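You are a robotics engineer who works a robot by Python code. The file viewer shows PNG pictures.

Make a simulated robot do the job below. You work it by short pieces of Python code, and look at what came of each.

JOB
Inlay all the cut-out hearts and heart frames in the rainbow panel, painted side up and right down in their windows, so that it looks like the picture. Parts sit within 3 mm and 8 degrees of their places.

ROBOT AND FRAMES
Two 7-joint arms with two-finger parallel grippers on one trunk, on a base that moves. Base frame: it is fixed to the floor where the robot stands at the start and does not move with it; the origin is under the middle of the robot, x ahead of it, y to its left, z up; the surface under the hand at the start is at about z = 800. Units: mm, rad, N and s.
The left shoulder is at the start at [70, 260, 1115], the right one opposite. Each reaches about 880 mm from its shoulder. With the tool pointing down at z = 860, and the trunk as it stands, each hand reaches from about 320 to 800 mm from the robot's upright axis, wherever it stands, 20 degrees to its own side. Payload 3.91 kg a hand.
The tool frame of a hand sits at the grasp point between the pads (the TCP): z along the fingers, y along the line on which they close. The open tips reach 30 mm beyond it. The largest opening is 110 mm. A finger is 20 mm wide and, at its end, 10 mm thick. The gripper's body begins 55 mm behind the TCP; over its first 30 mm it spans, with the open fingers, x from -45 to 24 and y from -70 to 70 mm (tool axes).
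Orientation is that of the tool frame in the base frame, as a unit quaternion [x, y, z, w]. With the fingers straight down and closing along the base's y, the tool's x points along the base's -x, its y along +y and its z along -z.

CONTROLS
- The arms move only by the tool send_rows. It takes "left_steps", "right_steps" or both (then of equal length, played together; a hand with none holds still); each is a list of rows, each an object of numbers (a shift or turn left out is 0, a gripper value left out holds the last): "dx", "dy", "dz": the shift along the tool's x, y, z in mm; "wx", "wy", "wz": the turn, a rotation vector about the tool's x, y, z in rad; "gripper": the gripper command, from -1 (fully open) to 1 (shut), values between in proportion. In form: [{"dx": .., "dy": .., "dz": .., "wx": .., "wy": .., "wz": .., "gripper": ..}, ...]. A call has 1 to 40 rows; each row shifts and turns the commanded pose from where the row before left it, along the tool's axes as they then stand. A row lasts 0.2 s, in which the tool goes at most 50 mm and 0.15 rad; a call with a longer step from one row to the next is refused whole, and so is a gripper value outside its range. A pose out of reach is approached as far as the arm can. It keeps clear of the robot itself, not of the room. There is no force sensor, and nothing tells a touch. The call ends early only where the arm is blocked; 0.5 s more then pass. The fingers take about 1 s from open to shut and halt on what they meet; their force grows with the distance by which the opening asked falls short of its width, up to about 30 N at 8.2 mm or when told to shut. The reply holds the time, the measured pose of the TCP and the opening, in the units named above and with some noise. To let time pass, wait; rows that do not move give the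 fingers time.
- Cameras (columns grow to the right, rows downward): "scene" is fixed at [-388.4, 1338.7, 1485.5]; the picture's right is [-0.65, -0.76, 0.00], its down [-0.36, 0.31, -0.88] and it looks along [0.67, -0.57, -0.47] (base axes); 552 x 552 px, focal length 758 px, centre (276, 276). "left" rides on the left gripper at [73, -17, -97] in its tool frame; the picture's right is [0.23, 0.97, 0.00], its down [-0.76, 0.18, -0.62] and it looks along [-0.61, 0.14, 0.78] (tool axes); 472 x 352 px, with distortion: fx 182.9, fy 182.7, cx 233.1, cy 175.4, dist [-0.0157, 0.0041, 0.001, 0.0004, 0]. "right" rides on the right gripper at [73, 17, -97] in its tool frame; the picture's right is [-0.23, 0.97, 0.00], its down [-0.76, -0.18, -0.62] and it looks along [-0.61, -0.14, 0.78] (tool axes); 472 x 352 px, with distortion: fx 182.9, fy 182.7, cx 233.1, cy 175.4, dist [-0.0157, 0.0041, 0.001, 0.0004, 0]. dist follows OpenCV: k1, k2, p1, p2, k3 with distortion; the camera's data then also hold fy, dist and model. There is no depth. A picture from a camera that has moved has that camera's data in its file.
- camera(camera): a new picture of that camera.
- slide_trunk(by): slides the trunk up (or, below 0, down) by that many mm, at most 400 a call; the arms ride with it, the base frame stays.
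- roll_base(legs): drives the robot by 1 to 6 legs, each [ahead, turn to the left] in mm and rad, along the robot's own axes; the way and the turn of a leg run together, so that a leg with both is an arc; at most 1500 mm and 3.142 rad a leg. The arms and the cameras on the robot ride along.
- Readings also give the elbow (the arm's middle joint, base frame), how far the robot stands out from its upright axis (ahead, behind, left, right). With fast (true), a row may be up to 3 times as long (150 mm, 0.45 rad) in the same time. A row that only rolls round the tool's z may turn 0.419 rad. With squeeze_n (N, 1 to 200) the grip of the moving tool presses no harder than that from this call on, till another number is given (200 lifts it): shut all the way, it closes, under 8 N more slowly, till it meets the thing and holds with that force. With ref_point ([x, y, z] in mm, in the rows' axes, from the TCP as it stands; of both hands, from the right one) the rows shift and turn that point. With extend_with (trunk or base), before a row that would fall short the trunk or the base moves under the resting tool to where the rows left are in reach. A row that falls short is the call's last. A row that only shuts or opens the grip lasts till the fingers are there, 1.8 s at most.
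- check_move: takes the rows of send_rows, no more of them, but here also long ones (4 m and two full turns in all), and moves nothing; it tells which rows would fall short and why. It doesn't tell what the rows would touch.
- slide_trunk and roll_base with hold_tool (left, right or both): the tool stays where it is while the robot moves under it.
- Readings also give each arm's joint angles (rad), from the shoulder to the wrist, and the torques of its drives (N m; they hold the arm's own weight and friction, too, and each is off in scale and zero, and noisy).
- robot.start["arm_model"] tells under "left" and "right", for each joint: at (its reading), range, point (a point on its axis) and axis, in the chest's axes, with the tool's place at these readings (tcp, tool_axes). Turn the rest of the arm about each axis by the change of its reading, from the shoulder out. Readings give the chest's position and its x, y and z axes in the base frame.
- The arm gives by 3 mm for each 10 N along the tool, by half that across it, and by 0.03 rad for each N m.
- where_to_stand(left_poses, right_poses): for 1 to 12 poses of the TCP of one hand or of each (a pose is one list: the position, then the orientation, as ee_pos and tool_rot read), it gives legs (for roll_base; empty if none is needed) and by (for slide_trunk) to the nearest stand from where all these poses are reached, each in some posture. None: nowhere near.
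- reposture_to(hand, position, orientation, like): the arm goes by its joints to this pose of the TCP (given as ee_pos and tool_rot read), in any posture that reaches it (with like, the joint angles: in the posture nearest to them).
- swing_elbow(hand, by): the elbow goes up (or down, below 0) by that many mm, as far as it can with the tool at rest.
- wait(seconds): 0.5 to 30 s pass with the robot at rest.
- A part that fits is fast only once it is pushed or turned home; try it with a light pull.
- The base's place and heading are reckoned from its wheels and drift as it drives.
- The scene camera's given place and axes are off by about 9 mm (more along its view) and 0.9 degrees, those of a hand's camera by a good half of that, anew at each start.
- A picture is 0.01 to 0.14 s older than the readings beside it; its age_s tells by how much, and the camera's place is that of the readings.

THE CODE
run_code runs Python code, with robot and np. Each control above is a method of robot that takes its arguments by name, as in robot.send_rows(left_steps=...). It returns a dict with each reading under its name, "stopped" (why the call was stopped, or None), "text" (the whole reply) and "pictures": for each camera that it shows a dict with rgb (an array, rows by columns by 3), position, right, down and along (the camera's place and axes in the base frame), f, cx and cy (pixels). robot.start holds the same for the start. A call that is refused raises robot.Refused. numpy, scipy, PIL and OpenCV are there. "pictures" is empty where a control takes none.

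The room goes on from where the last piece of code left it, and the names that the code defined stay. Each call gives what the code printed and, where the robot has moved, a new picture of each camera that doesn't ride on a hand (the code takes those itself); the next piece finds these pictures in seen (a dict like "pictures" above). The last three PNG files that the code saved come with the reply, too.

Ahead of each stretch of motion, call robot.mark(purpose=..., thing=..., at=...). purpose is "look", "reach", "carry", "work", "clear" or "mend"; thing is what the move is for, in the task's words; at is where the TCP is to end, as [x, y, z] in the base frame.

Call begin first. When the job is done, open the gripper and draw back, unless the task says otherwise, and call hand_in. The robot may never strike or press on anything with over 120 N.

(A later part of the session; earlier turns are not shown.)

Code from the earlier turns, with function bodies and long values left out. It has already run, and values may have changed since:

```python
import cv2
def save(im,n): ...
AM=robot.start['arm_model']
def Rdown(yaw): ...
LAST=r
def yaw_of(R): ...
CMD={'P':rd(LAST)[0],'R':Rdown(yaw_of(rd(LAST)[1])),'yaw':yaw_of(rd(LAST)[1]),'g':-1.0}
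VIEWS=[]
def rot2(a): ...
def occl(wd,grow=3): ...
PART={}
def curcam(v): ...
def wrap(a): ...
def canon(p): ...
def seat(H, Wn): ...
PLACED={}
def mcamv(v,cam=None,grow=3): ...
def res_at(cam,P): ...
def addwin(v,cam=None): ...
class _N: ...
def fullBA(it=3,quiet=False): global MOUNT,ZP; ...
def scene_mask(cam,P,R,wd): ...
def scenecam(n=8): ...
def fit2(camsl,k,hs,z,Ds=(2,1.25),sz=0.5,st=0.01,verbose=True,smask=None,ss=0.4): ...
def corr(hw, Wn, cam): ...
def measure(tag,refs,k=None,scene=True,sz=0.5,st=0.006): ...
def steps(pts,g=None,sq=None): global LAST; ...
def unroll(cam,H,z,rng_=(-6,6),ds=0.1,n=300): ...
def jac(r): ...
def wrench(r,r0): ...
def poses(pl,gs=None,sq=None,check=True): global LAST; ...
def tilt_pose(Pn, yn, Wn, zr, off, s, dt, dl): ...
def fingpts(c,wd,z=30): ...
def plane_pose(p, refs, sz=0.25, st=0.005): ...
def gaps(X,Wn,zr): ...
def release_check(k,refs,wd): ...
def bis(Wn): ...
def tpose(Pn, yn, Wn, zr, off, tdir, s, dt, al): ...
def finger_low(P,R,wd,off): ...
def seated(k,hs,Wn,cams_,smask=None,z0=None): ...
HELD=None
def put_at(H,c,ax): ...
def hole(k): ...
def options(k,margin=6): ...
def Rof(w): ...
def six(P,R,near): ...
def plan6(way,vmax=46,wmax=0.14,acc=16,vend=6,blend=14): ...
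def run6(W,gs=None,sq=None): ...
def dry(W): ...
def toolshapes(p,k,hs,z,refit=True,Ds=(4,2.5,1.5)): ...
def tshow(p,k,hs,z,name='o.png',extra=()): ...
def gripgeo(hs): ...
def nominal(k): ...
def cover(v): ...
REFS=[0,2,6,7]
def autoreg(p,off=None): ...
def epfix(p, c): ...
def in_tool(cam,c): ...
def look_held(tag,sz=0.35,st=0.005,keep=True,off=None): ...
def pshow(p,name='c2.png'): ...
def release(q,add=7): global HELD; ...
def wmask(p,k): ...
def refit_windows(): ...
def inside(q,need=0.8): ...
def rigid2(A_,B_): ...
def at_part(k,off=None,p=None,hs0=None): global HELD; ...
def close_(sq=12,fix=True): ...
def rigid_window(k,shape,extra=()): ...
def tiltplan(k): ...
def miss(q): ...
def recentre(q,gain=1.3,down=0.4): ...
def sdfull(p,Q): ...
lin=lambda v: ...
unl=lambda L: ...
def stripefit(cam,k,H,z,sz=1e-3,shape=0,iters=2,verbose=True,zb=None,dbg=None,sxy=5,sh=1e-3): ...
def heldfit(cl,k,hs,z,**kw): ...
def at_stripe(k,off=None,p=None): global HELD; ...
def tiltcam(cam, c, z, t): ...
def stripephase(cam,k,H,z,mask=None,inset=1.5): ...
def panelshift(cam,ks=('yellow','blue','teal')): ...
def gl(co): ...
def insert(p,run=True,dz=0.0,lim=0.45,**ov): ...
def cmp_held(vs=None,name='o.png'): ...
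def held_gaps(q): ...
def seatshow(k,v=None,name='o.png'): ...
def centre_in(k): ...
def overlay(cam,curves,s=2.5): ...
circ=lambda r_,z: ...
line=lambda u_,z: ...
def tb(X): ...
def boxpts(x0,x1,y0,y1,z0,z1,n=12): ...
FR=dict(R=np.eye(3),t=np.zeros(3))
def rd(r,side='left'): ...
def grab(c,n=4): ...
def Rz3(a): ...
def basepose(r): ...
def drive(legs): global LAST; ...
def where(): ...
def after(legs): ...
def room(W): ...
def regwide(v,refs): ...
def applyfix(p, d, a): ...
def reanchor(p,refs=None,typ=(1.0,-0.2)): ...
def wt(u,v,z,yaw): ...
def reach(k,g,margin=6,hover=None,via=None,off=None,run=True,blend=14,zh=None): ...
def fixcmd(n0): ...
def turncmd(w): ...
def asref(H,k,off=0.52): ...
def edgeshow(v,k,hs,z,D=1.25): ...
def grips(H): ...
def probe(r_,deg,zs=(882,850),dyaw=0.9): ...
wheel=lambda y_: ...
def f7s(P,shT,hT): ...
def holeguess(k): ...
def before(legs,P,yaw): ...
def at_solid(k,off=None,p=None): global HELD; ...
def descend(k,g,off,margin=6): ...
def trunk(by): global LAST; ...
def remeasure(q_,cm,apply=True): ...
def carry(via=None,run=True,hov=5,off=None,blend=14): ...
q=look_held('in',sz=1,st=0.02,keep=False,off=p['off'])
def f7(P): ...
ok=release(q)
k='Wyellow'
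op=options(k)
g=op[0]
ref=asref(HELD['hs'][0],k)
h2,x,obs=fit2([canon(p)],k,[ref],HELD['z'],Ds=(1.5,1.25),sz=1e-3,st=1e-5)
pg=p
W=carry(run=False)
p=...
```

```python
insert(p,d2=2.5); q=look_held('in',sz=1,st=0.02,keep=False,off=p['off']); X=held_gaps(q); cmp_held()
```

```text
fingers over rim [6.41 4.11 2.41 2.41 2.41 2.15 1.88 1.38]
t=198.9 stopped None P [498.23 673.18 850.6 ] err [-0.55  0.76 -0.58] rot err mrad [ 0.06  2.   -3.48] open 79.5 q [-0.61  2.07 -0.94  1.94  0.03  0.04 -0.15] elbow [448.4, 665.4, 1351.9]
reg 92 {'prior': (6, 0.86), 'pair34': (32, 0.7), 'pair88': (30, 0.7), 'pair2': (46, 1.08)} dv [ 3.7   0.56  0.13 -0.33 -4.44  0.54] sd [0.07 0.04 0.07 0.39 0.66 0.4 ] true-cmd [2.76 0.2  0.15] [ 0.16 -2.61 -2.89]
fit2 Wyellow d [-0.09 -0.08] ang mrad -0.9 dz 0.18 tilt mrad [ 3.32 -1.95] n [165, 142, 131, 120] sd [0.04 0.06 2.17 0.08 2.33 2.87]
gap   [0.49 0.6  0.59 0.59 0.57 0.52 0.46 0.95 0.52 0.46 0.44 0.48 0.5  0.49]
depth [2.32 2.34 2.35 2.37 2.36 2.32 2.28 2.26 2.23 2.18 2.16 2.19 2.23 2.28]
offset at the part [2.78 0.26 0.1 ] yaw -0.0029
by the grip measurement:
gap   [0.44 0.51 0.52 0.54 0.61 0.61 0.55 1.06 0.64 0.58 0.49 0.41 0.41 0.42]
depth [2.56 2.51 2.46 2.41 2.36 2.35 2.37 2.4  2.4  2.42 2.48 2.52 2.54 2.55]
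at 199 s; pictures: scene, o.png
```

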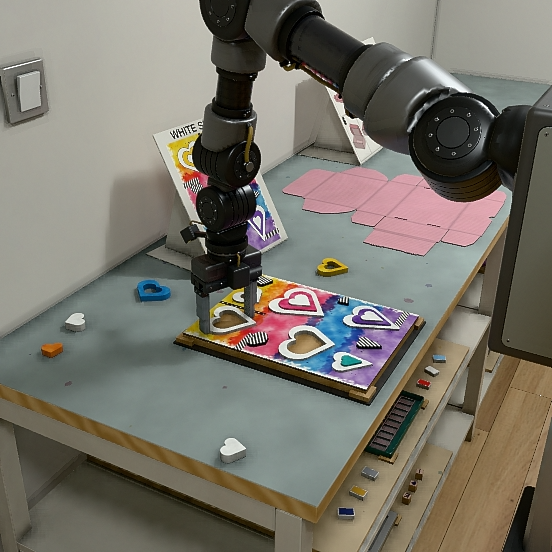

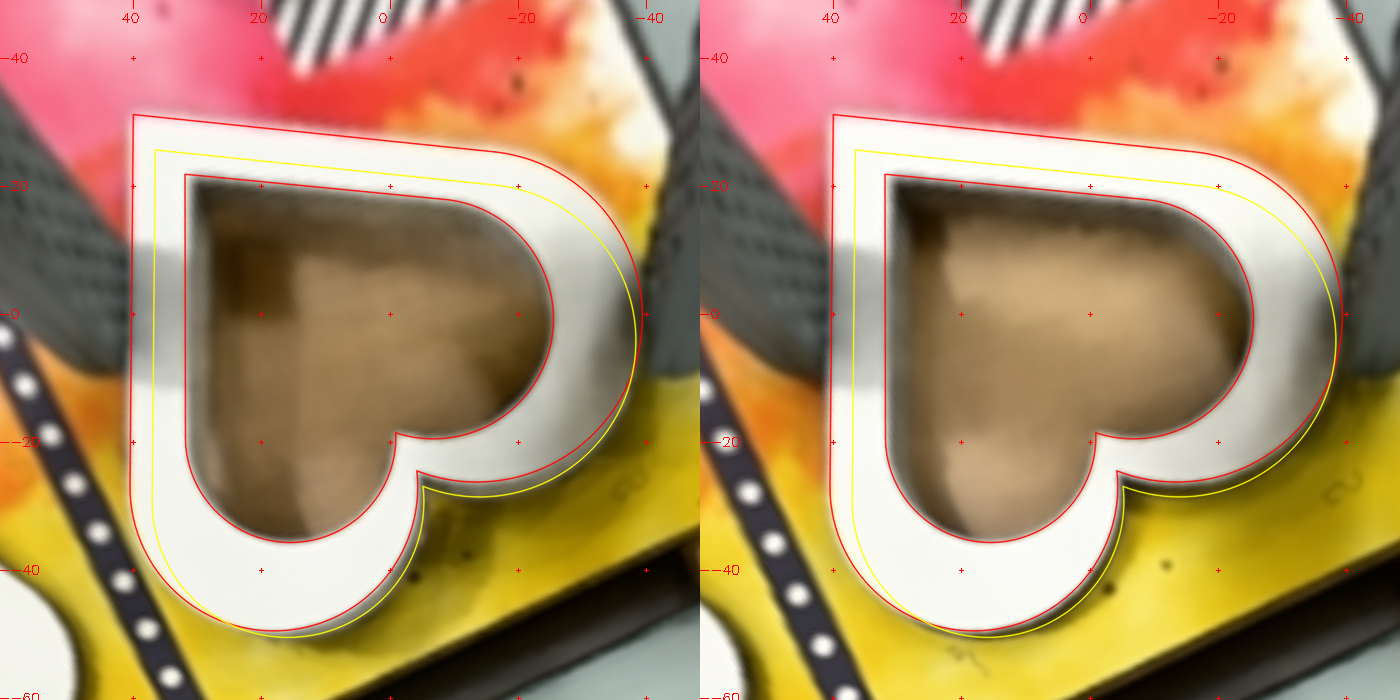

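```python
ok=release(q); print(ok)
k='yellow'; op=options(k); g=op[0]; g['yaw']=-3.28+wrap(g['yaw']+3.28); OFFP=np.array([2.0,-0.3,-0.4]); OFFW=np.array([2.7,0.1,0.1]); YOFF=-0.003; W=reach(k,g,run=False); print(np.c_[tb(W),W[:,2:4]])
if ok and 'every row' in dry(W) and room(W)>30: reach(k,g); p=at_part(k); print(seat(HELD['hs'][0],hole(k)[0]))
```

```text
t=199.5 stopped None P [498.43 673.08 850.4 ] err [-0.35  0.66 -0.78] rot err mrad [ 0.06  2.   -5.48] open 86.5 q [-0.61  2.07 -0.94  1.94  0.03  0.04 -0.15] elbow [448.4, 665.4, 1351.9]
reg 93 {'prior': (6, 1.73), 'pair34': (36, 0.7), 'pair88': (32, 0.89), 'pair2': (54, 1.16)} dv [ 3.63  0.53 -0.04 -2.26 -2.15  1.37] sd [0.07 0.04 0.07 0.38 0.63 0.4 ] true-cmd [ 2.9   0.04 -0.23] [-1.56 -0.4  -3.15]
fit2 Wyellow d [-0.17 -0.21] ang mrad -1.1 dz -0.02 tilt mrad [-3.52 -3.28] n [177, 156, 142, 124] sd [0.04 0.06 1.9  0.08 2.34 2.81]
Wyellow top against its seated height: mean -0.02 min -0.20 max 0.22 least gap 0.27
True
yellow 0 cam on lobe side yaw -3.28 -> -3.21 q7 0.2 -> -0.2 w 55.9 foot 22/41 off -3.8 table 99.0  panel 37.5 Worange
yellow 1 cam on tip side yaw -0.14 -> -0.06 q7 3.4 -> 2.9 w 55.9 foot 22/41 off -3.8 table 99.0  panel 37.8 Worange
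yellow 2 cam on tip side yaw -4.95 -> -4.87 q7 -1.4 -> -1.9 w 55.1 foot 20/40 off -6.7 table 99.0  panel 22.8 S_round
yellow 3 cam on lobe side yaw -1.80 -> -1.73 q7 1.7 -> 1.3 w 55.1 foot 20/40 off -6.7 table 99.0  panel 22.9 S_round
12 every row is in reach
room: card 114 wall 223
[[708.98 445.28 860.23  -3.2 ]
 [706.79 432.99 877.37  -3.2 ]
 [699.91 394.52 878.66  -3.21]
 [692.28 351.85 877.54  -3.22]
 [684.65 309.18 876.42  -3.23]
 [677.02 266.51 875.3   -3.24]
 [669.39 223.84 874.17  -3.25]
 [661.76 181.17 873.05  -3.26]
 [655.94 148.66 868.09  -3.27]
 [654.61 141.2  850.44  -3.27]
 [654.61 141.2  839.41  -3.27]
 [654.61 141.2  835.45  -3.27]]
room: card 114 wall 223
t=205.5 stopped None P [556.92 369.26 835.9 ] err [-1.66 -0.11  0.45] rot err mrad [-1.73  4.12 -0.06] open 68.1 q [ 1.44  1.09 -1.87  1.23 -1.16  0.08 -0.34] elbow [464.3, 571.8, 1192.9]
fit2 yellow d [-1.11 -0.29] ang mrad -3.7 dz -0.00 tilt mrad [-0.  0.] n [183, 43] sd [0.04 0.05 2.85 0.   0.01 0.01]
fit2 yellow d [0.01 0.05] ang mrad 2.6 dz -0.11 tilt mrad [0.11 0.77] n [183] sd [0.08 0.06 2.87 0.17 1.9  1.91]
part higher than planned: by readings -1.20, by size -0.83, taken -0.75
part yellow d [-0.    0.03] ang mrad 0.5 dz -0.00 tilt mrad [-0.  0.] n 225 rms px 0.33
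   0 179 / 198 rms 0.13 cen [-4.89  3.72] axis -141.0 c1 [ 41.28 -13.16] r1 16.10 c2 [41.04 15.49] r2 18.18 e [0. 0.] area 2387
   1 93 / 112 rms 0.10 cen [-3.58  4.57] axis -140.7 c1 [24.25 -7.58] r1 9.21 c2 [23.8   9.12] r2 10.75 e [0. 0.] area 811
grip centre off [-1.15 -0.29] yaw off -0.008 width 56.2
(array([510.43, 661.18]), np.float64(3.081488564806576), np.float64(0.5374690149881476), np.float64(0.09425501238254079))
at 205 s; pictures: scene, c2.png, o.png
```

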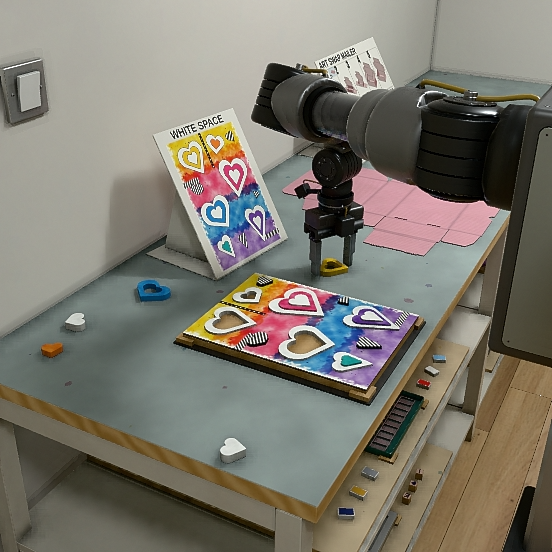

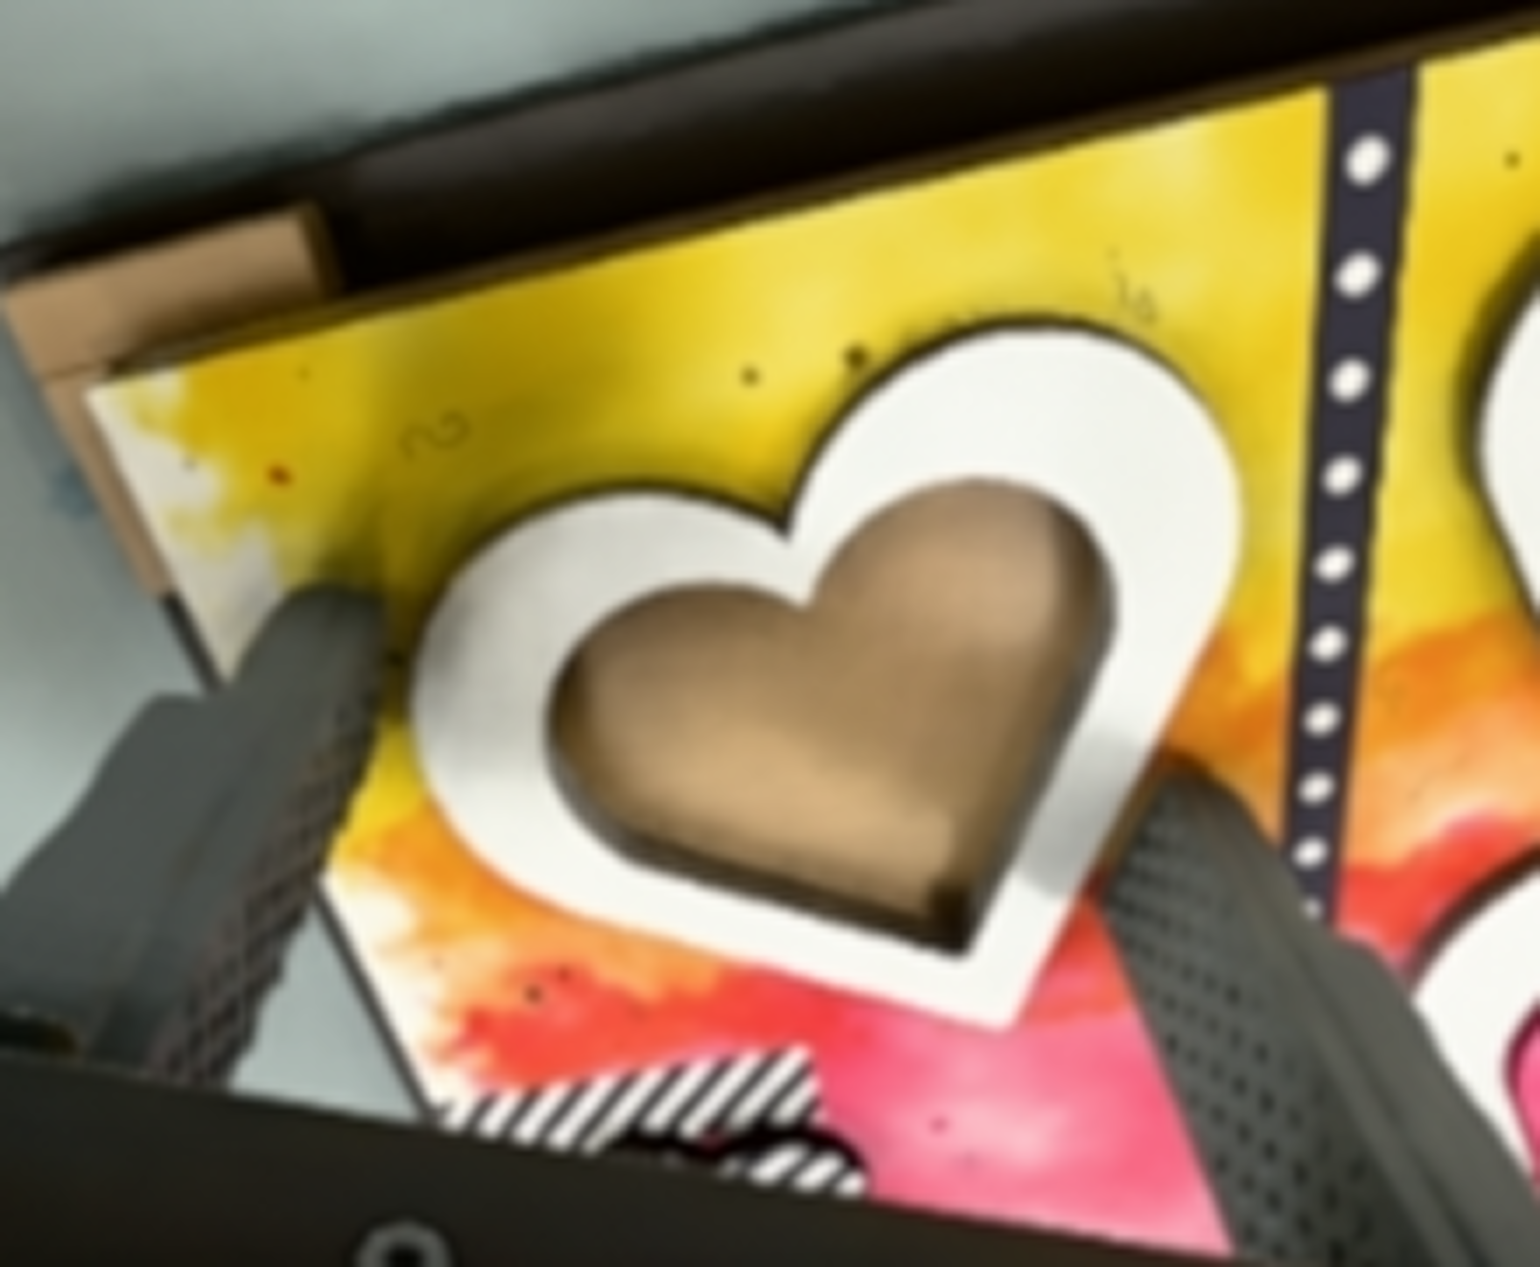

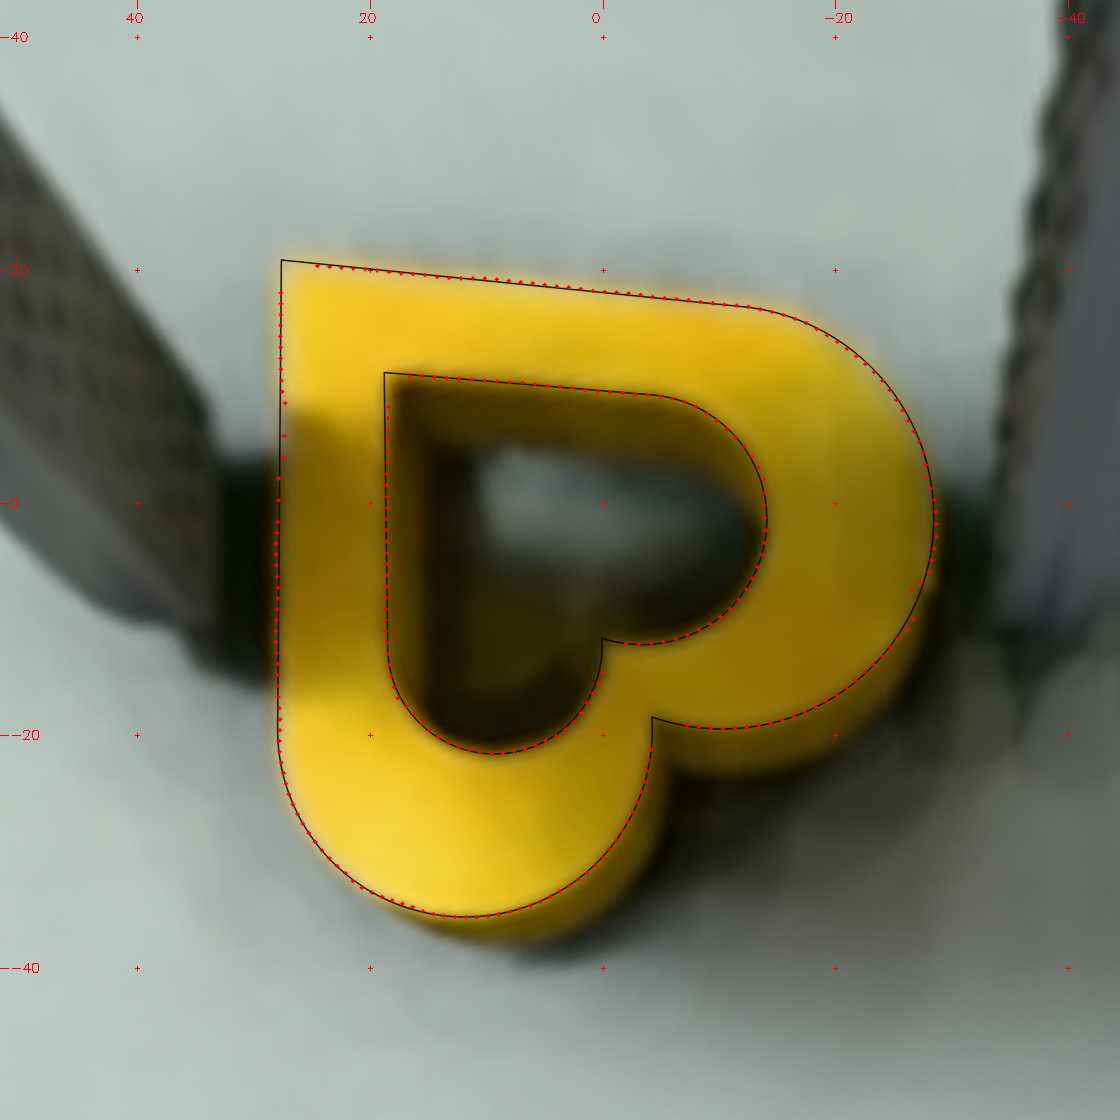

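```python
p=close_(fix=False); pg=p; HELD['yaw1']=g['yaw']+g['a']; W=carry(run=False); print(np.c_[tb(W),W[:,2:4]][::2]); print(LAST['text']); print(np.array(AM['left']['range']))
```

```text
t=206.6 stopped None P [556.92 369.46 836.1 ] err [-1.66  0.09  0.65] rot err mrad [-1.6   6.12 -0.06] open 55.5 q [ 1.44  1.09 -1.87  1.23 -1.16  0.08 -0.34] elbow [464.3, 571.8, 1192.9]
fit2 yellow d [-0.06  0.06] ang mrad -9.2 dz -0.40 tilt mrad [-1.09 -0.61] n [129, 102] sd [0.08 0.06 3.06 0.16 2.65 2.79]
grip centre off [-1.25  0.53] yaw off -0.009 width 56.2
fingertips above underside 5.76
play 0.54 rms 0.09 {'al': np.float64(0.08965560861249083), 'd1': 2.4, 'd2': np.float64(4.95565380726853), 's0': 1.3403677539809393, 'sc': np.float64(-0.8457190017693064), 'b': array([-0.78, -0.63])}
12 every row is in reach
room: card 118 wall 237
[[654.61 141.2  844.36  -3.27]
 [659.92 172.79 882.31  -3.27]
 [674.07 257.   881.83  -3.24]
 [688.23 341.22 881.27  -3.22]
 [700.79 416.01 880.67  -3.2 ]
 [705.2  442.22 871.27  -3.2 ]]
time: 206.6
left_ee_pos: [549.7, 372.2, 836.1]
left_tool_rot: [0.998, -0.066, -0.003, 0.001]
left_opening: 55.5
left_joint angles: [1.442, 1.093, -1.871, 1.232, -1.161, 0.082, -0.344]
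left_joint torques: [16.63, 1.53, 6.1, -0.46, -0.19, -0.06, 0.0]
left_elbow: [464.3, 571.8, 1192.9]
right_ee_pos: [61.7, 216.4, 1266.2]
right_tool_rot: [0.562, 0.827, -0.002, -0.001]
right_opening: 110.1
right_joint angles: [2.573, -0.257, -2.077, 1.349, -0.958, 1.105, -3.005]
right_joint torques: [16.77, 10.73, 2.64, -6.62, -0.09, 0.16, 0.03]
right_elbow: [-202.8, 298.7, 1525.2]
left joints allow a turn about the tool's z of: [2.793, -3.491]
trunk travel left (down, up): [-740.0, 200.0]
robot x, y, heading: [-172.4, 606.5, -1.195]
stands out: [545.0, 284.0, 688.0, 329.0]
chest position: [-176.0, 605.6, 1228.8]
chest axes: [[0.3678, -0.9299, -0.0001], [0.9299, 0.3678, -0.0002], [0.0002, -0.0001, 1.0]]
[[-1.15  2.97]
 [-0.4   2.57]
 [-2.57  2.57]
 [ 0.03  2.51]
 [-1.47  1.47]
 [-2.01  2.01]
 [-3.    3.  ]]
at 207 s; pictures: scene
```

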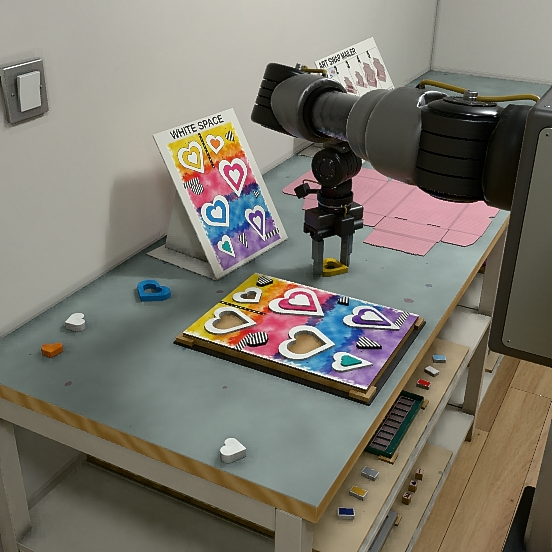

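```python
ZCLR=884.; W=carry(run=False)
if 'every row' in dry(W): carry(); p=look_held('hover'); cmp_held((pg,p)); print(tiltplan(k)); insert(p,run=False)
```

```text
play 0.54 rms 0.09 {'al': np.float64(0.08965560861249083), 'd1': 2.4, 'd2': np.float64(4.95565380726853), 's0': 1.3403677539809393, 'sc': np.float64(-0.8457190017693064), 'b': array([-0.78, -0.63])}
12 every row is in reach
room: card 119 wall 237
play 0.54 rms 0.09 {'al': np.float64(0.08965560861249083), 'd1': 2.4, 'd2': np.float64(4.95565380726853), 's0': 1.3403677539809393, 'sc': np.float64(-0.8457190017693064), 'b': array([-0.78, -0.63])}
t=209.5 stopped None P [495.53 668.28 867.1 ] err [-0.83  0.08 -0.27] rot err mrad [ 2.16  4.34 -2.39] open 55.5 q [ 1.4   1.88 -1.86  1.98 -1.17 -0.21 -0.37] elbow [398.8, 853.5, 1238.1]
reg 96 {'prior': (6, 1.2), 'pair93': (56, 0.58), 'pair34': (36, 0.49), 'pair2': (60, 1.3)} dv [ 3.28 -0.36  0.55 -1.08 -1.25 -1.77] sd [0.06 0.03 0.06 0.39 0.66 0.32] true-cmd [ 2.31 -0.72 -0.21] [ 1.09  2.67 -4.7 ]
fit2 yellow d [ 0.12 -0.02] ang mrad -1.6 dz -0.12 tilt mrad [0.83 0.02] n [120, 102, 53, 71] sd [0.06 0.06 3.59 0.11 3.36 4.02]
gap   [0.77 0.74 0.56 0.38 0.28 0.28 0.3  0.44 0.28 0.54 0.78 0.92 0.89 0.83]
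depth [-4.69 -5.56 -6.43 -7.31 -8.46 -9.42 -9.52 -9.1  -9.75 -9.91 -9.05 -7.75 -6.68 -5.65]
offset at the part [ 2.13 -0.63 -0.2 ] yaw -0.0047
{'al': np.float64(0.08965560861249083), 'd1': 2.4, 'd2': 5, 's0': 1.3403677539809393, 'sc': np.float64(-0.8457190017693064), 'b': array([-0.78, -0.63])}
fingers over rim [8.11 5.81 3.71 3.71 3.71 3.6  3.47 0.87]
at 210 s; pictures: scene, o.png
```

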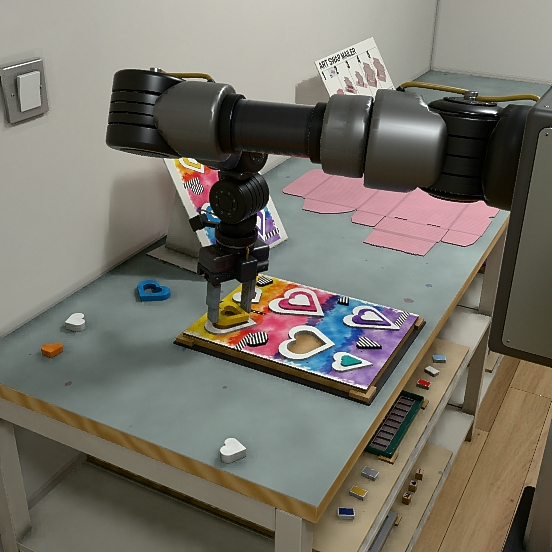

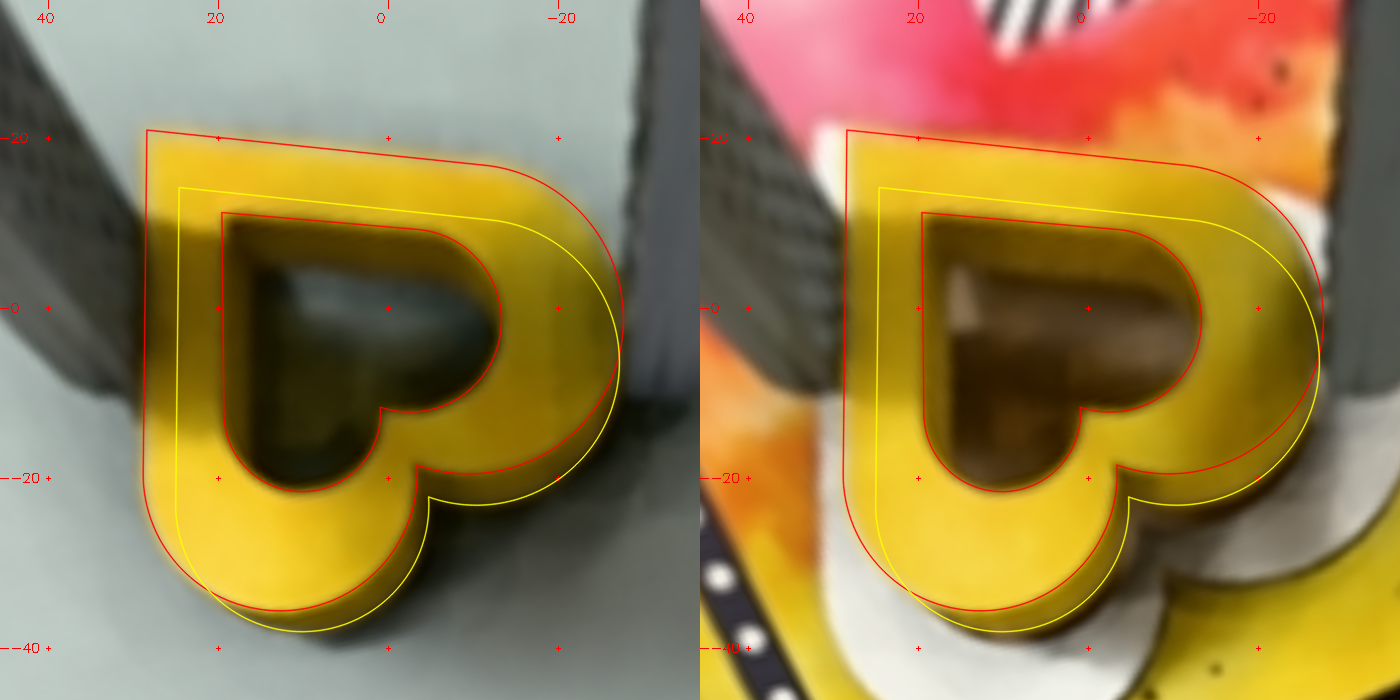

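```python
insert(p,d2=4.6); q=look_held('in',sz=1,st=0.02,keep=False,off=p['off']); X=held_gaps(q); cmp_held()
```

```text
fingers over rim [8.11 5.81 3.71 3.71 3.71 3.6  3.47 1.27]
t=211.4 stopped None P [498.73 671.08 854.9 ] err [ 0.15  0.95 -0.28] rot err mrad [-0.05 -2.    2.15] open 55.5 q [ 1.4   1.89 -1.91  1.9  -1.08 -0.1  -0.45] elbow [401.8, 858.3, 1235.7]
reg 97 {'prior': (6, 0.78), 'pair93': (54, 0.46), 'pair34': (36, 0.53), 'pair2': (50, 1.14)} dv [ 3.33  0.39 -0.11 -1.73 -0.15 -0.75] sd [0.06 0.03 0.06 0.33 0.55 0.33] true-cmd [ 2.96  0.54 -0.13] [-1.4  -0.99  0.88]
fit2 yellow d [0.05 0.08] ang mrad -3.2 dz -0.39 tilt mrad [  1.25 -13.67] n [127, 102, 76, 69] sd [0.05 0.06 3.46 0.1  3.91 5.62]
gap   [ 0.97  1.51  1.43  1.32  0.59 -0.32 -0.79  0.29 -0.15 -0.39 -0.03  0.7   0.97  0.97]
depth [5.19 5.19 5.2  5.2  5.12 4.96 4.83 4.81 4.68 4.53 4.51 4.64 4.82 5.01]
offset at the part [ 3.01  0.47 -0.11] yaw 0.0009
by the grip measurement:
gap   [ 1.1   1.55  1.52  1.43  0.58 -0.44 -0.93  0.3  -0.17 -0.45 -0.09  0.69  1.01  1.06]
depth [4.51 4.49 4.48 4.46 4.46 4.47 4.5  4.51 4.52 4.55 4.56 4.56 4.54 4.53]
at 211 s; pictures: scene, o.png
```

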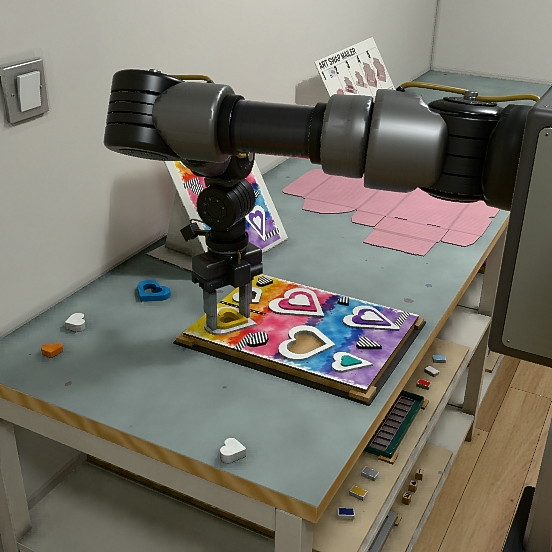

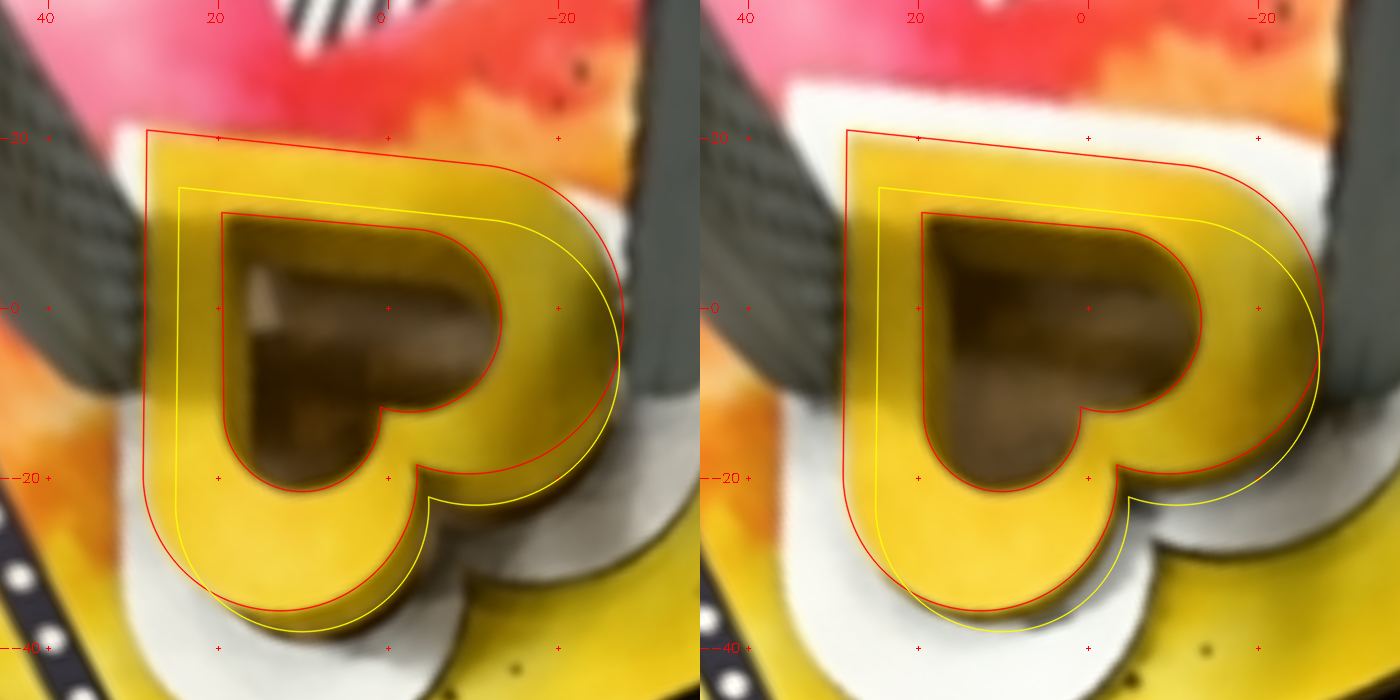

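```python
print(k, HELD.keys())
ok=release(q); print(ok); seatshow(k)
```

```text
yellow dict_keys(['k', 'hs', 'z', 'w', 'yaw1'])
t=212.1 stopped None P [496.93 670.18 855.  ] err [-1.66  0.05 -0.18] rot err mrad [-0.05 -2.    0.15] open 62.5 q [ 1.4   1.89 -1.91  1.9  -1.08 -0.11 -0.45] elbow [401.9, 856.2, 1234.6]
reg 98 {'prior': (6, 1.52), 'pair93': (54, 0.48), 'pair34': (34, 0.56), 'pair2': (46, 1.04)} dv [ 3.56  1.02 -0.9  -1.15 -0.75  0.36] sd [0.06 0.03 0.06 0.34 0.55 0.34] true-cmd [ 2.48 -0.18 -0.52] [-1.13 -1.6   0.54]
fit2 yellow d [0.3  0.48] ang mrad -1.0 dz -0.09 tilt mrad [12.07 17.73] n [145, 102, 50, 87] sd [0.06 0.05 3.51 0.11 3.96 5.87]
yellow top against its seated height: mean -0.09 min -0.81 max 0.52 least gap -0.27
True
at 212 s; pictures: scene, c2.png, o.png
```

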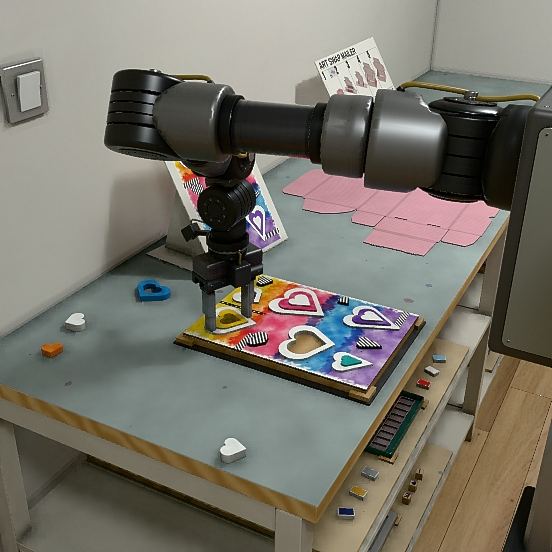

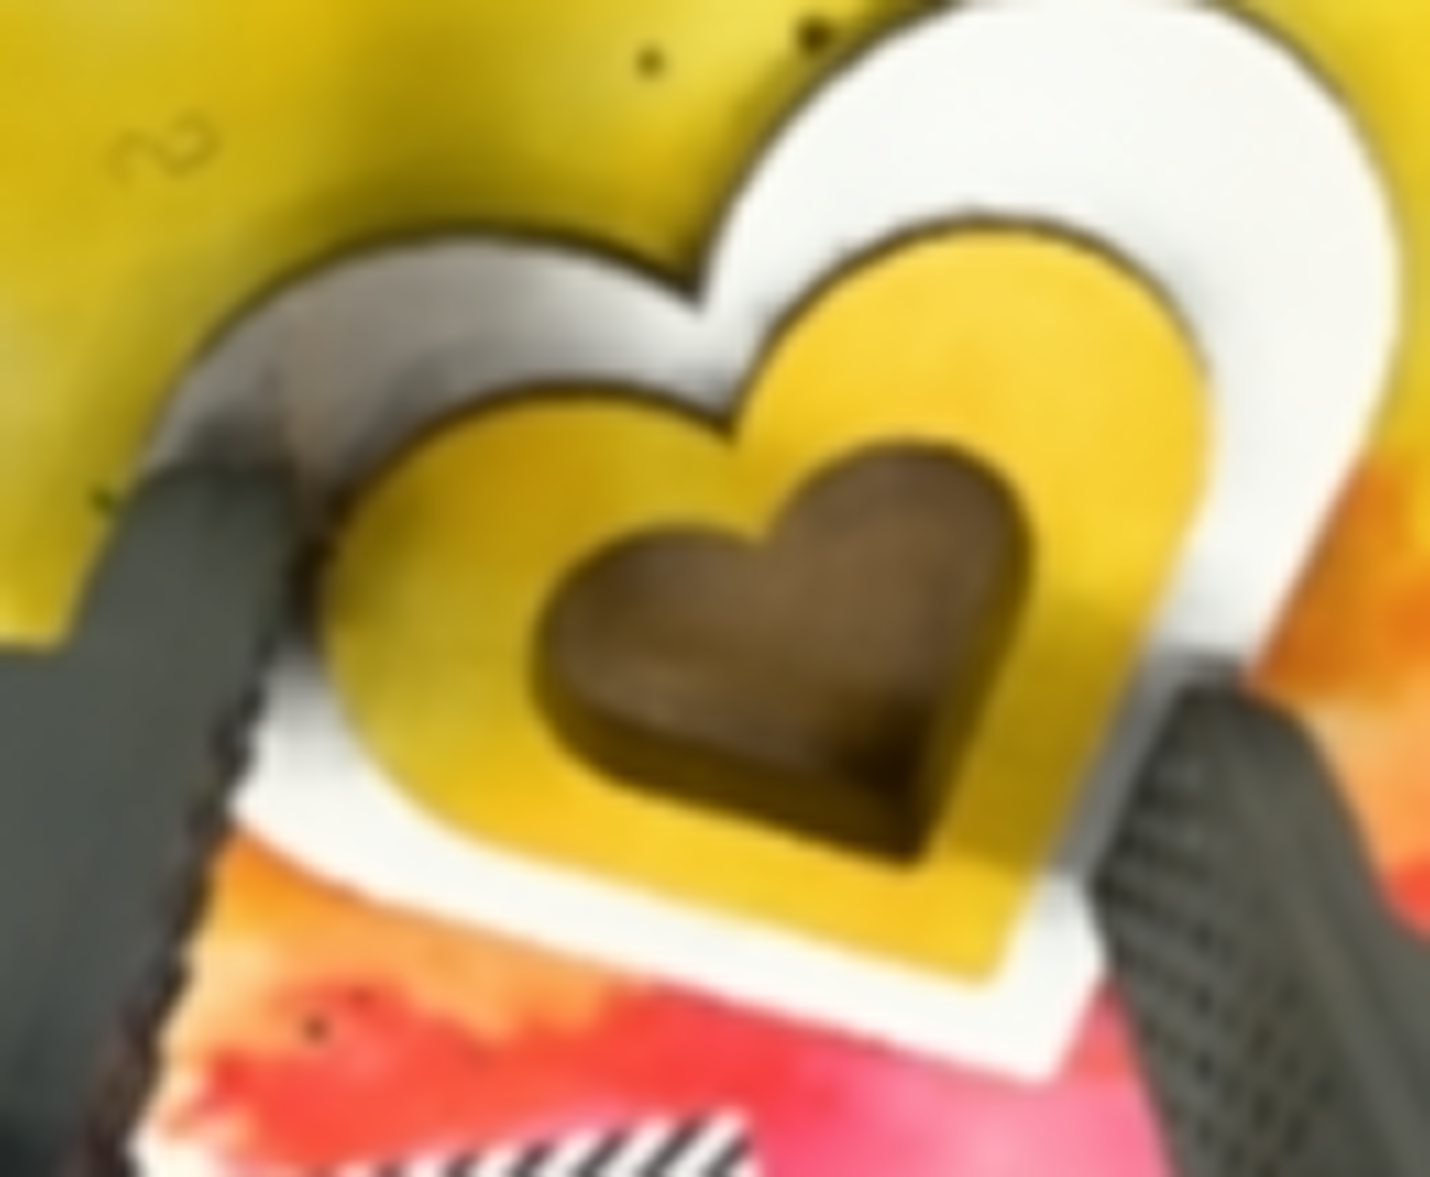

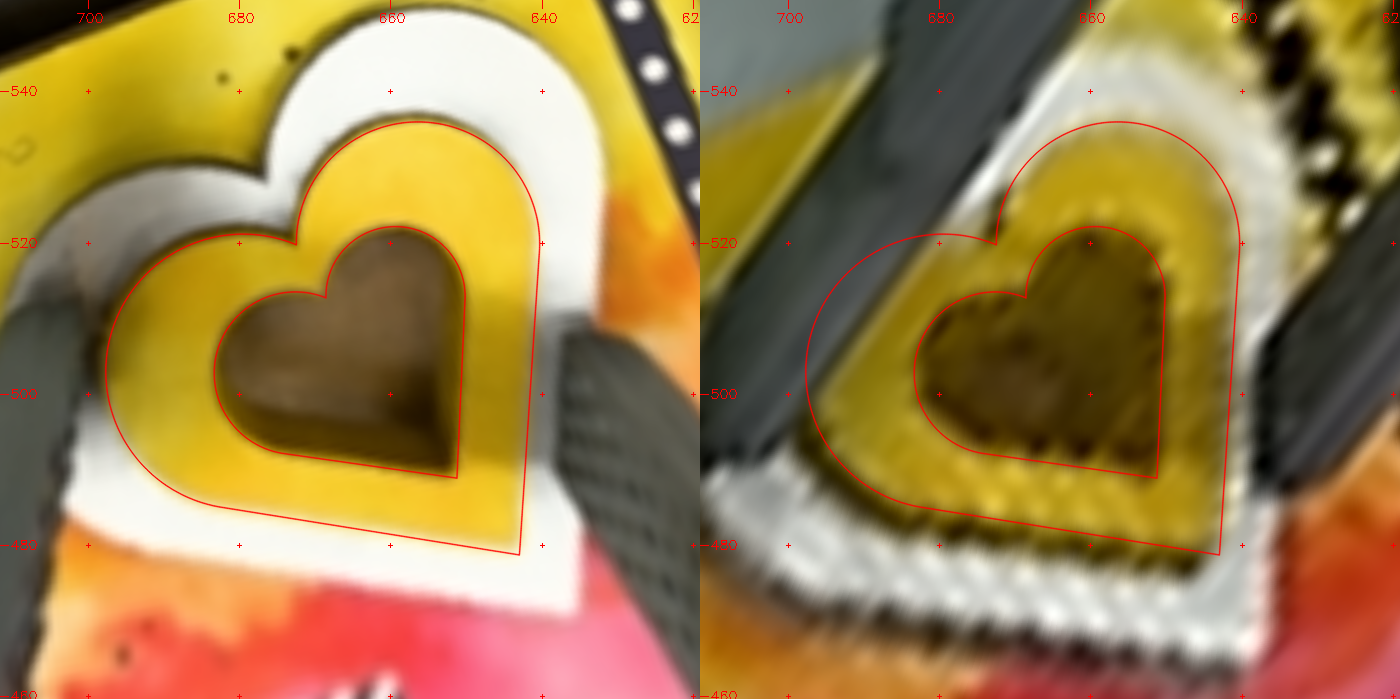

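```python
import inspect
vid=REFS[-1]; print(vid)
cm=mcamv(vid); 
h2=remeasure('yellow',cm)
k='H1'
op=options(k)
print(CMD['P'],CMD['yaw'],[ (q,PART[q][0].cen()) for q in PART])
```

```text
98
fit2 yellow d [0. 0.] ang mrad 0.0 dz 0.00 tilt mrad [0. 0.] n [] sd [  5.    5.  100.    0.1   1.    1. ]
yellow opening moved by [0. 0.]
H1 0 cam on lobe side yaw -3.18 -> -3.19 q7 -1.2 -> -0.2 w 31.9 foot 12/23 off -2.0 table 99.0  panel 48.7 S_round
H1 1 cam on tip side yaw -0.04 -> -0.05 q7 1.9 -> 2.9 w 31.9 foot 12/23 off -2.0 table 99.0  panel 48.7 S_round
H1 2 cam on tip side yaw -4.84 -> -4.85 q7 -2.9 -> -1.9 w 31.0 foot 11/23 off -3.9 table 99.0  panel 32.5 S_round
H1 3 cam on lobe side yaw -1.70 -> -1.71 q7 0.3 -> 1.3 w 31.0 foot 11/23 off -3.9 table 99.0  panel 32.6 S_round
[498.58 670.13 855.18] -3.1940810816934273 [('H1', array([251.52, 851.72])), ('blue', array([704.67, 695.46])), ('orange', array([635.28, 930.72])), ('H2', array([684.67, 861.03]))]
at 212 s; pictures: none, as the robot has not moved
```

```python
cm=curcam(vid); cm['mask']=occl(VIEWS[vid]['open'])
old=PLACED['yellow']['hs']
h2=remeasure('yellow',cm)
print('opening vs H1 part',seat(PART['H1'][0],hole('H1')[0])[1:])
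op=options('H1'); g=op[0]
W=reach('H1',g,run=False); print(np.round(W[:,:4],2))
```

```text
fit2 yellow d [0.04 0.07] ang mrad 2.4 dz 0.04 tilt mrad [-0.01  0.25] n [144, 102] sd [0.05 0.05 2.89 0.09 0.98 0.99]
yellow opening moved by [0.04 0.07]
opening vs H1 part (np.float64(-0.00845326324089676), np.float64(0.4012771508314882), np.float64(0.05507757987551629))
H1 0 cam on lobe side yaw -3.18 -> -3.19 q7 -1.2 -> -0.2 w 31.9 foot 12/23 off -2.0 table 99.0  panel 48.8 S_round
H1 1 cam on tip side yaw -0.04 -> -0.04 q7 1.9 -> 2.9 w 31.9 foot 12/23 off -2.0 table 99.0  panel 48.8 S_round
H1 2 cam on tip side yaw -4.84 -> -4.85 q7 -2.9 -> -1.9 w 31.0 foot 11/23 off -3.9 table 99.0  panel 32.6 S_round
H1 3 cam on lobe side yaw -1.70 -> -1.71 q7 0.3 -> 1.3 w 31.0 foot 11/23 off -3.9 table 99.0  panel 32.6 S_round
12 every row is in reach
room: card 159 wall 224
[[498.58 670.13 864.54  -3.19]
 [490.68 675.93 884.58  -3.19]
 [458.16 699.79 886.71  -3.19]
 [422.   726.33 885.56  -3.19]
 [385.84 752.87 884.41  -3.19]
 [349.67 779.41 883.25  -3.18]
 [313.51 805.95 882.1   -3.18]
 [277.34 832.49 880.95  -3.18]
 [250.44 852.24 873.43  -3.17]
 [247.57 854.34 852.86  -3.17]
 [247.57 854.34 841.45  -3.17]
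 [247.57 854.34 837.35  -3.17]]
at 212 s; pictures: scene
```

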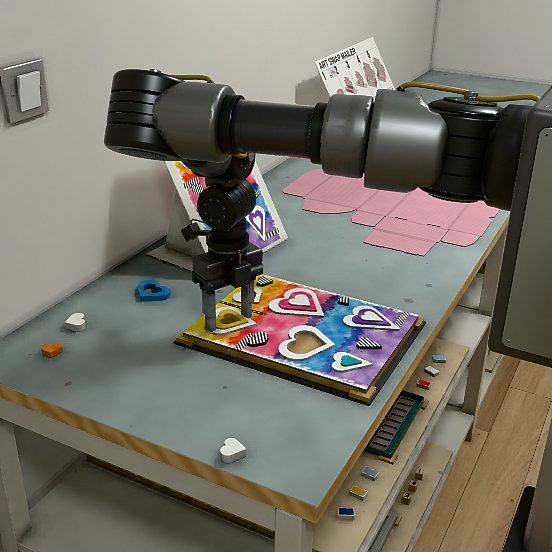

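```python
k='H1'; reach(k,g); p=at_solid(k)
```

```text
t=214.9 stopped None P [248.49 855.67 838.3 ] err [0.92 1.32 0.95] rot err mrad [ 0.    0.   -7.78] open 43.9 q [ 1.23  2.48 -2.54  2.33 -0.41 -0.43 -1.01] elbow [217.1, 988.9, 1305.7]
fit2 H1 d [1.43 1.52] ang mrad 20.0 dz 0.00 tilt mrad [0. 0.] n [77] sd [0.07 0.1  9.25 0.   0.01 0.01]
fit2 H1 d [-0.48 -0.16] ang mrad -2.8 dz 0.97 tilt mrad [0.56 0.4 ] n [77] sd [0.24 0.12 8.75 0.46 1.99 2.  ]
part higher than planned: by readings -0.98, by size 0.38, taken -0.44
fit2 H1 d [-0.07 -0.02] ang mrad -0.5 dz 0.00 tilt mrad [0. 0.] n [77] sd [0.07 0.1  9.18 0.   0.01 0.01]
part H1 d [-0.02 -0.03] ang mrad 0.8 dz 0.00 tilt mrad [0. 0.] n 77 rms px 0.36
   0 74 / 112 rms 0.13 cen [-0.65  3.89] axis -141.0 c1 [23.91 -7.49] r1 8.97 c2 [23.11  8.67] r2 10.39 e [0. 0.] area 765
free shape against the opening (np.float64(0.4234695885618884), np.float64(0.16000086971114355))
grip centre off [1.44 1.51] yaw off 0.021 width 31.7
at 215 s; pictures: scene, o.png
```

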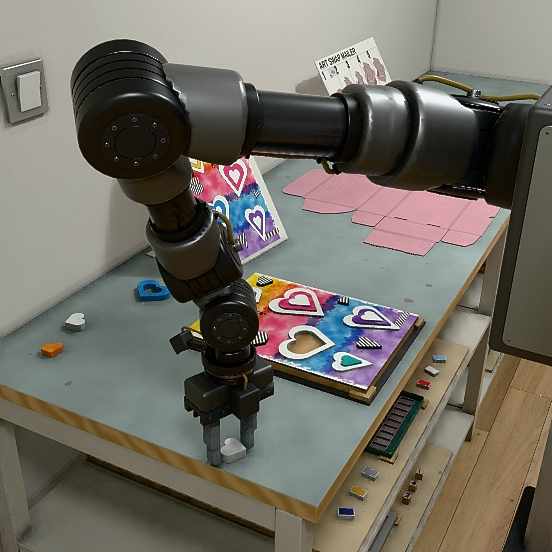

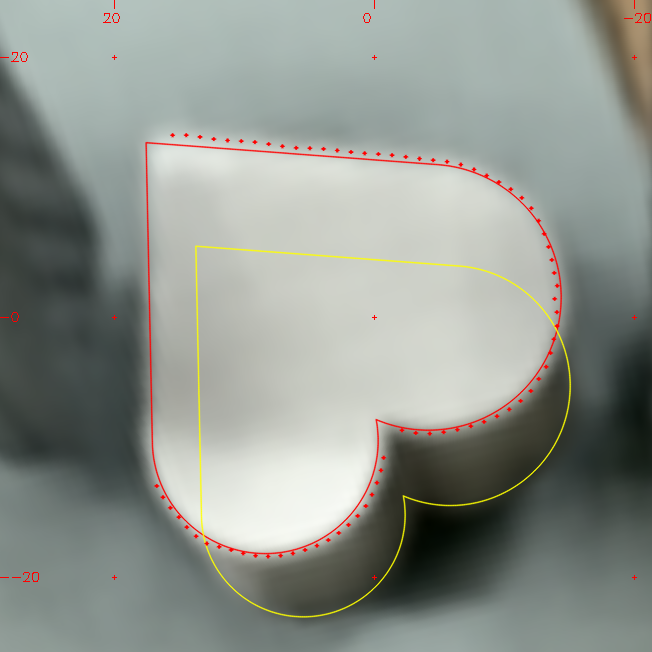

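```python
p=close_(fix=False); pg=p; HELD['yaw1']=g['yaw']+g['a']; save(edgeshow(p,k,HELD['hs'],HELD['z']),'o.png')
W=carry(run=False); print(np.round(W,2))
```

```text
t=216.5 stopped None P [246.29 855.87 837.4 ] err [-1.28  1.53  0.05] rot err mrad [-2.    0.03  2.22] open 30.9 q [ 1.22  2.48 -2.54  2.33 -0.41 -0.43 -1.  ] elbow [217.1, 988.9, 1305.7]
fit2 H1 d [ 0.65 -0.32] ang mrad 26.8 dz 0.32 tilt mrad [1.3  0.15] n [47] sd [ 0.19  0.22 15.44  0.31  2.91  3.  ]
grip centre off [2.15 0.23] yaw off 0.027 width 31.7
fingertips above underside 6.62
play 0.52 rms 0.00 {'al': 0.13, 'd1': 2.4, 'd2': 5, 's0': 1.3385857914863084, 'sc': np.float64(-0.8449270184383593), 'b': array([-0.77, -0.64])}
12 every row is in reach
room: card 162 wall 240
[[247.57 854.34 846.84  -3.17   0.     0.  ]
 [247.57 854.34 872.14  -3.17   0.     0.  ]
 [270.43 837.09 892.15  -3.18   0.01  -0.01]
 [306.71 809.69 892.03  -3.18   0.02  -0.02]
 [343.   782.3  891.74  -3.19   0.03  -0.04]
 [379.28 754.9  891.45  -3.19   0.04  -0.05]
 [415.56 727.51 891.16  -3.2    0.06  -0.07]
 [451.85 700.11 890.87  -3.2    0.07  -0.08]
 [480.   678.86 890.31  -3.21   0.08  -0.09]
 [496.87 666.12 885.42  -3.21   0.08  -0.1 ]
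 [498.98 664.53 874.78  -3.21   0.08  -0.1 ]
 [498.98 664.53 870.63  -3.21   0.08  -0.1 ]]
at 217 s; pictures: scene, o.png
```

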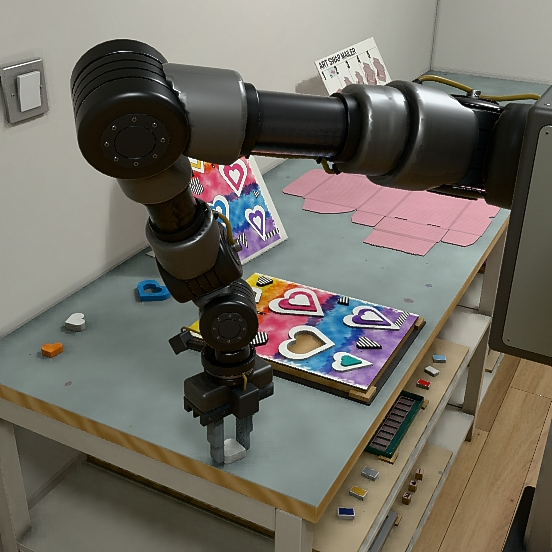

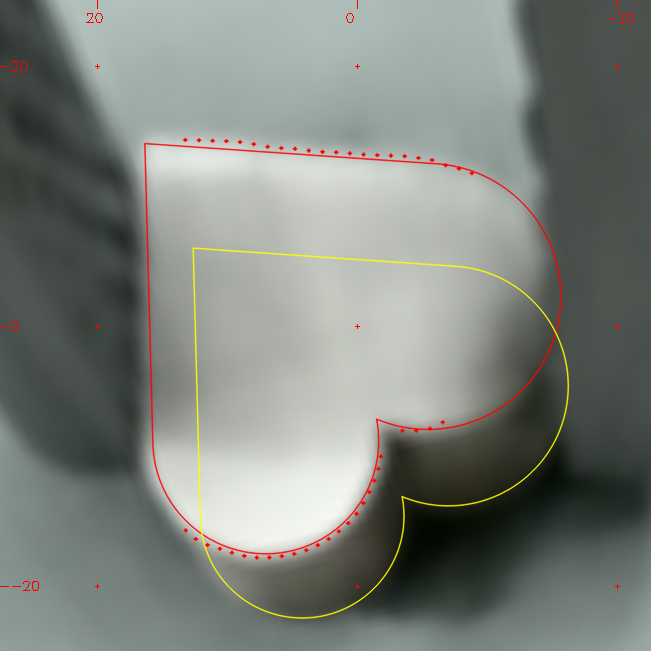

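```python
carry(); p=look_held('hover',keep=False); held_gaps(p); cmp_held((pg,p))
```

```text
play 0.52 rms 0.00 {'al': 0.13, 'd1': 2.4, 'd2': 5, 's0': 1.3385857914863084, 'sc': np.float64(-0.8449270184383593), 'b': array([-0.77, -0.64])}
t=219.4 stopped None P [499.63 665.28 871.2 ] err [0.65 0.75 0.57] rot err mrad [ 1.54 -1.12  0.07] open 30.9 q [ 0.64  1.85 -1.37  2.02 -0.89 -0.19 -0.28] elbow [424.8, 810.5, 1297.2]
reg 101 {'prior': (6, 0.88), 'pair98': (48, 0.34), 'pair93': (48, 0.45), 'pair2': (52, 1.34)} dv [ 2.86  0.14 -0.15 -1.43 -1.11 -0.67] sd [0.06 0.04 0.08 0.44 0.64 0.27] true-cmd [ 1.86 -0.    0.29] [-0.55 -1.72 -0.2 ]
fit2 H1 d [0.25 1.23] ang mrad 93.8 dz -0.02 tilt mrad [0.78 0.15] n [41, 6] sd [ 0.18  0.29 23.64  0.3   4.78  4.97]
gap   [-1.28 -0.56  0.16  0.76  0.45  0.28  0.26  1.53  1.69  1.75  0.86 -0.15  0.31  1.19]
depth [-5.16 -5.98 -6.8  -7.63 -8.61 -9.31 -9.2  -8.75 -9.27 -9.33 -8.53 -7.43 -6.63 -5.87]
offset at the part [ 1.92 -0.02  0.29] yaw -0.0002
by the grip measurement:
gap   [ 0.72  1.21  1.2   1.17  0.79  0.29 -0.05  0.77  0.42  0.06 -0.02  0.33  0.6   0.66]
depth [-5.28 -6.05 -6.82 -7.59 -8.56 -9.32 -9.3  -8.89 -9.46 -9.62 -8.89 -7.78 -6.9  -6.06]
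at 219 s; pictures: scene, o.png
```

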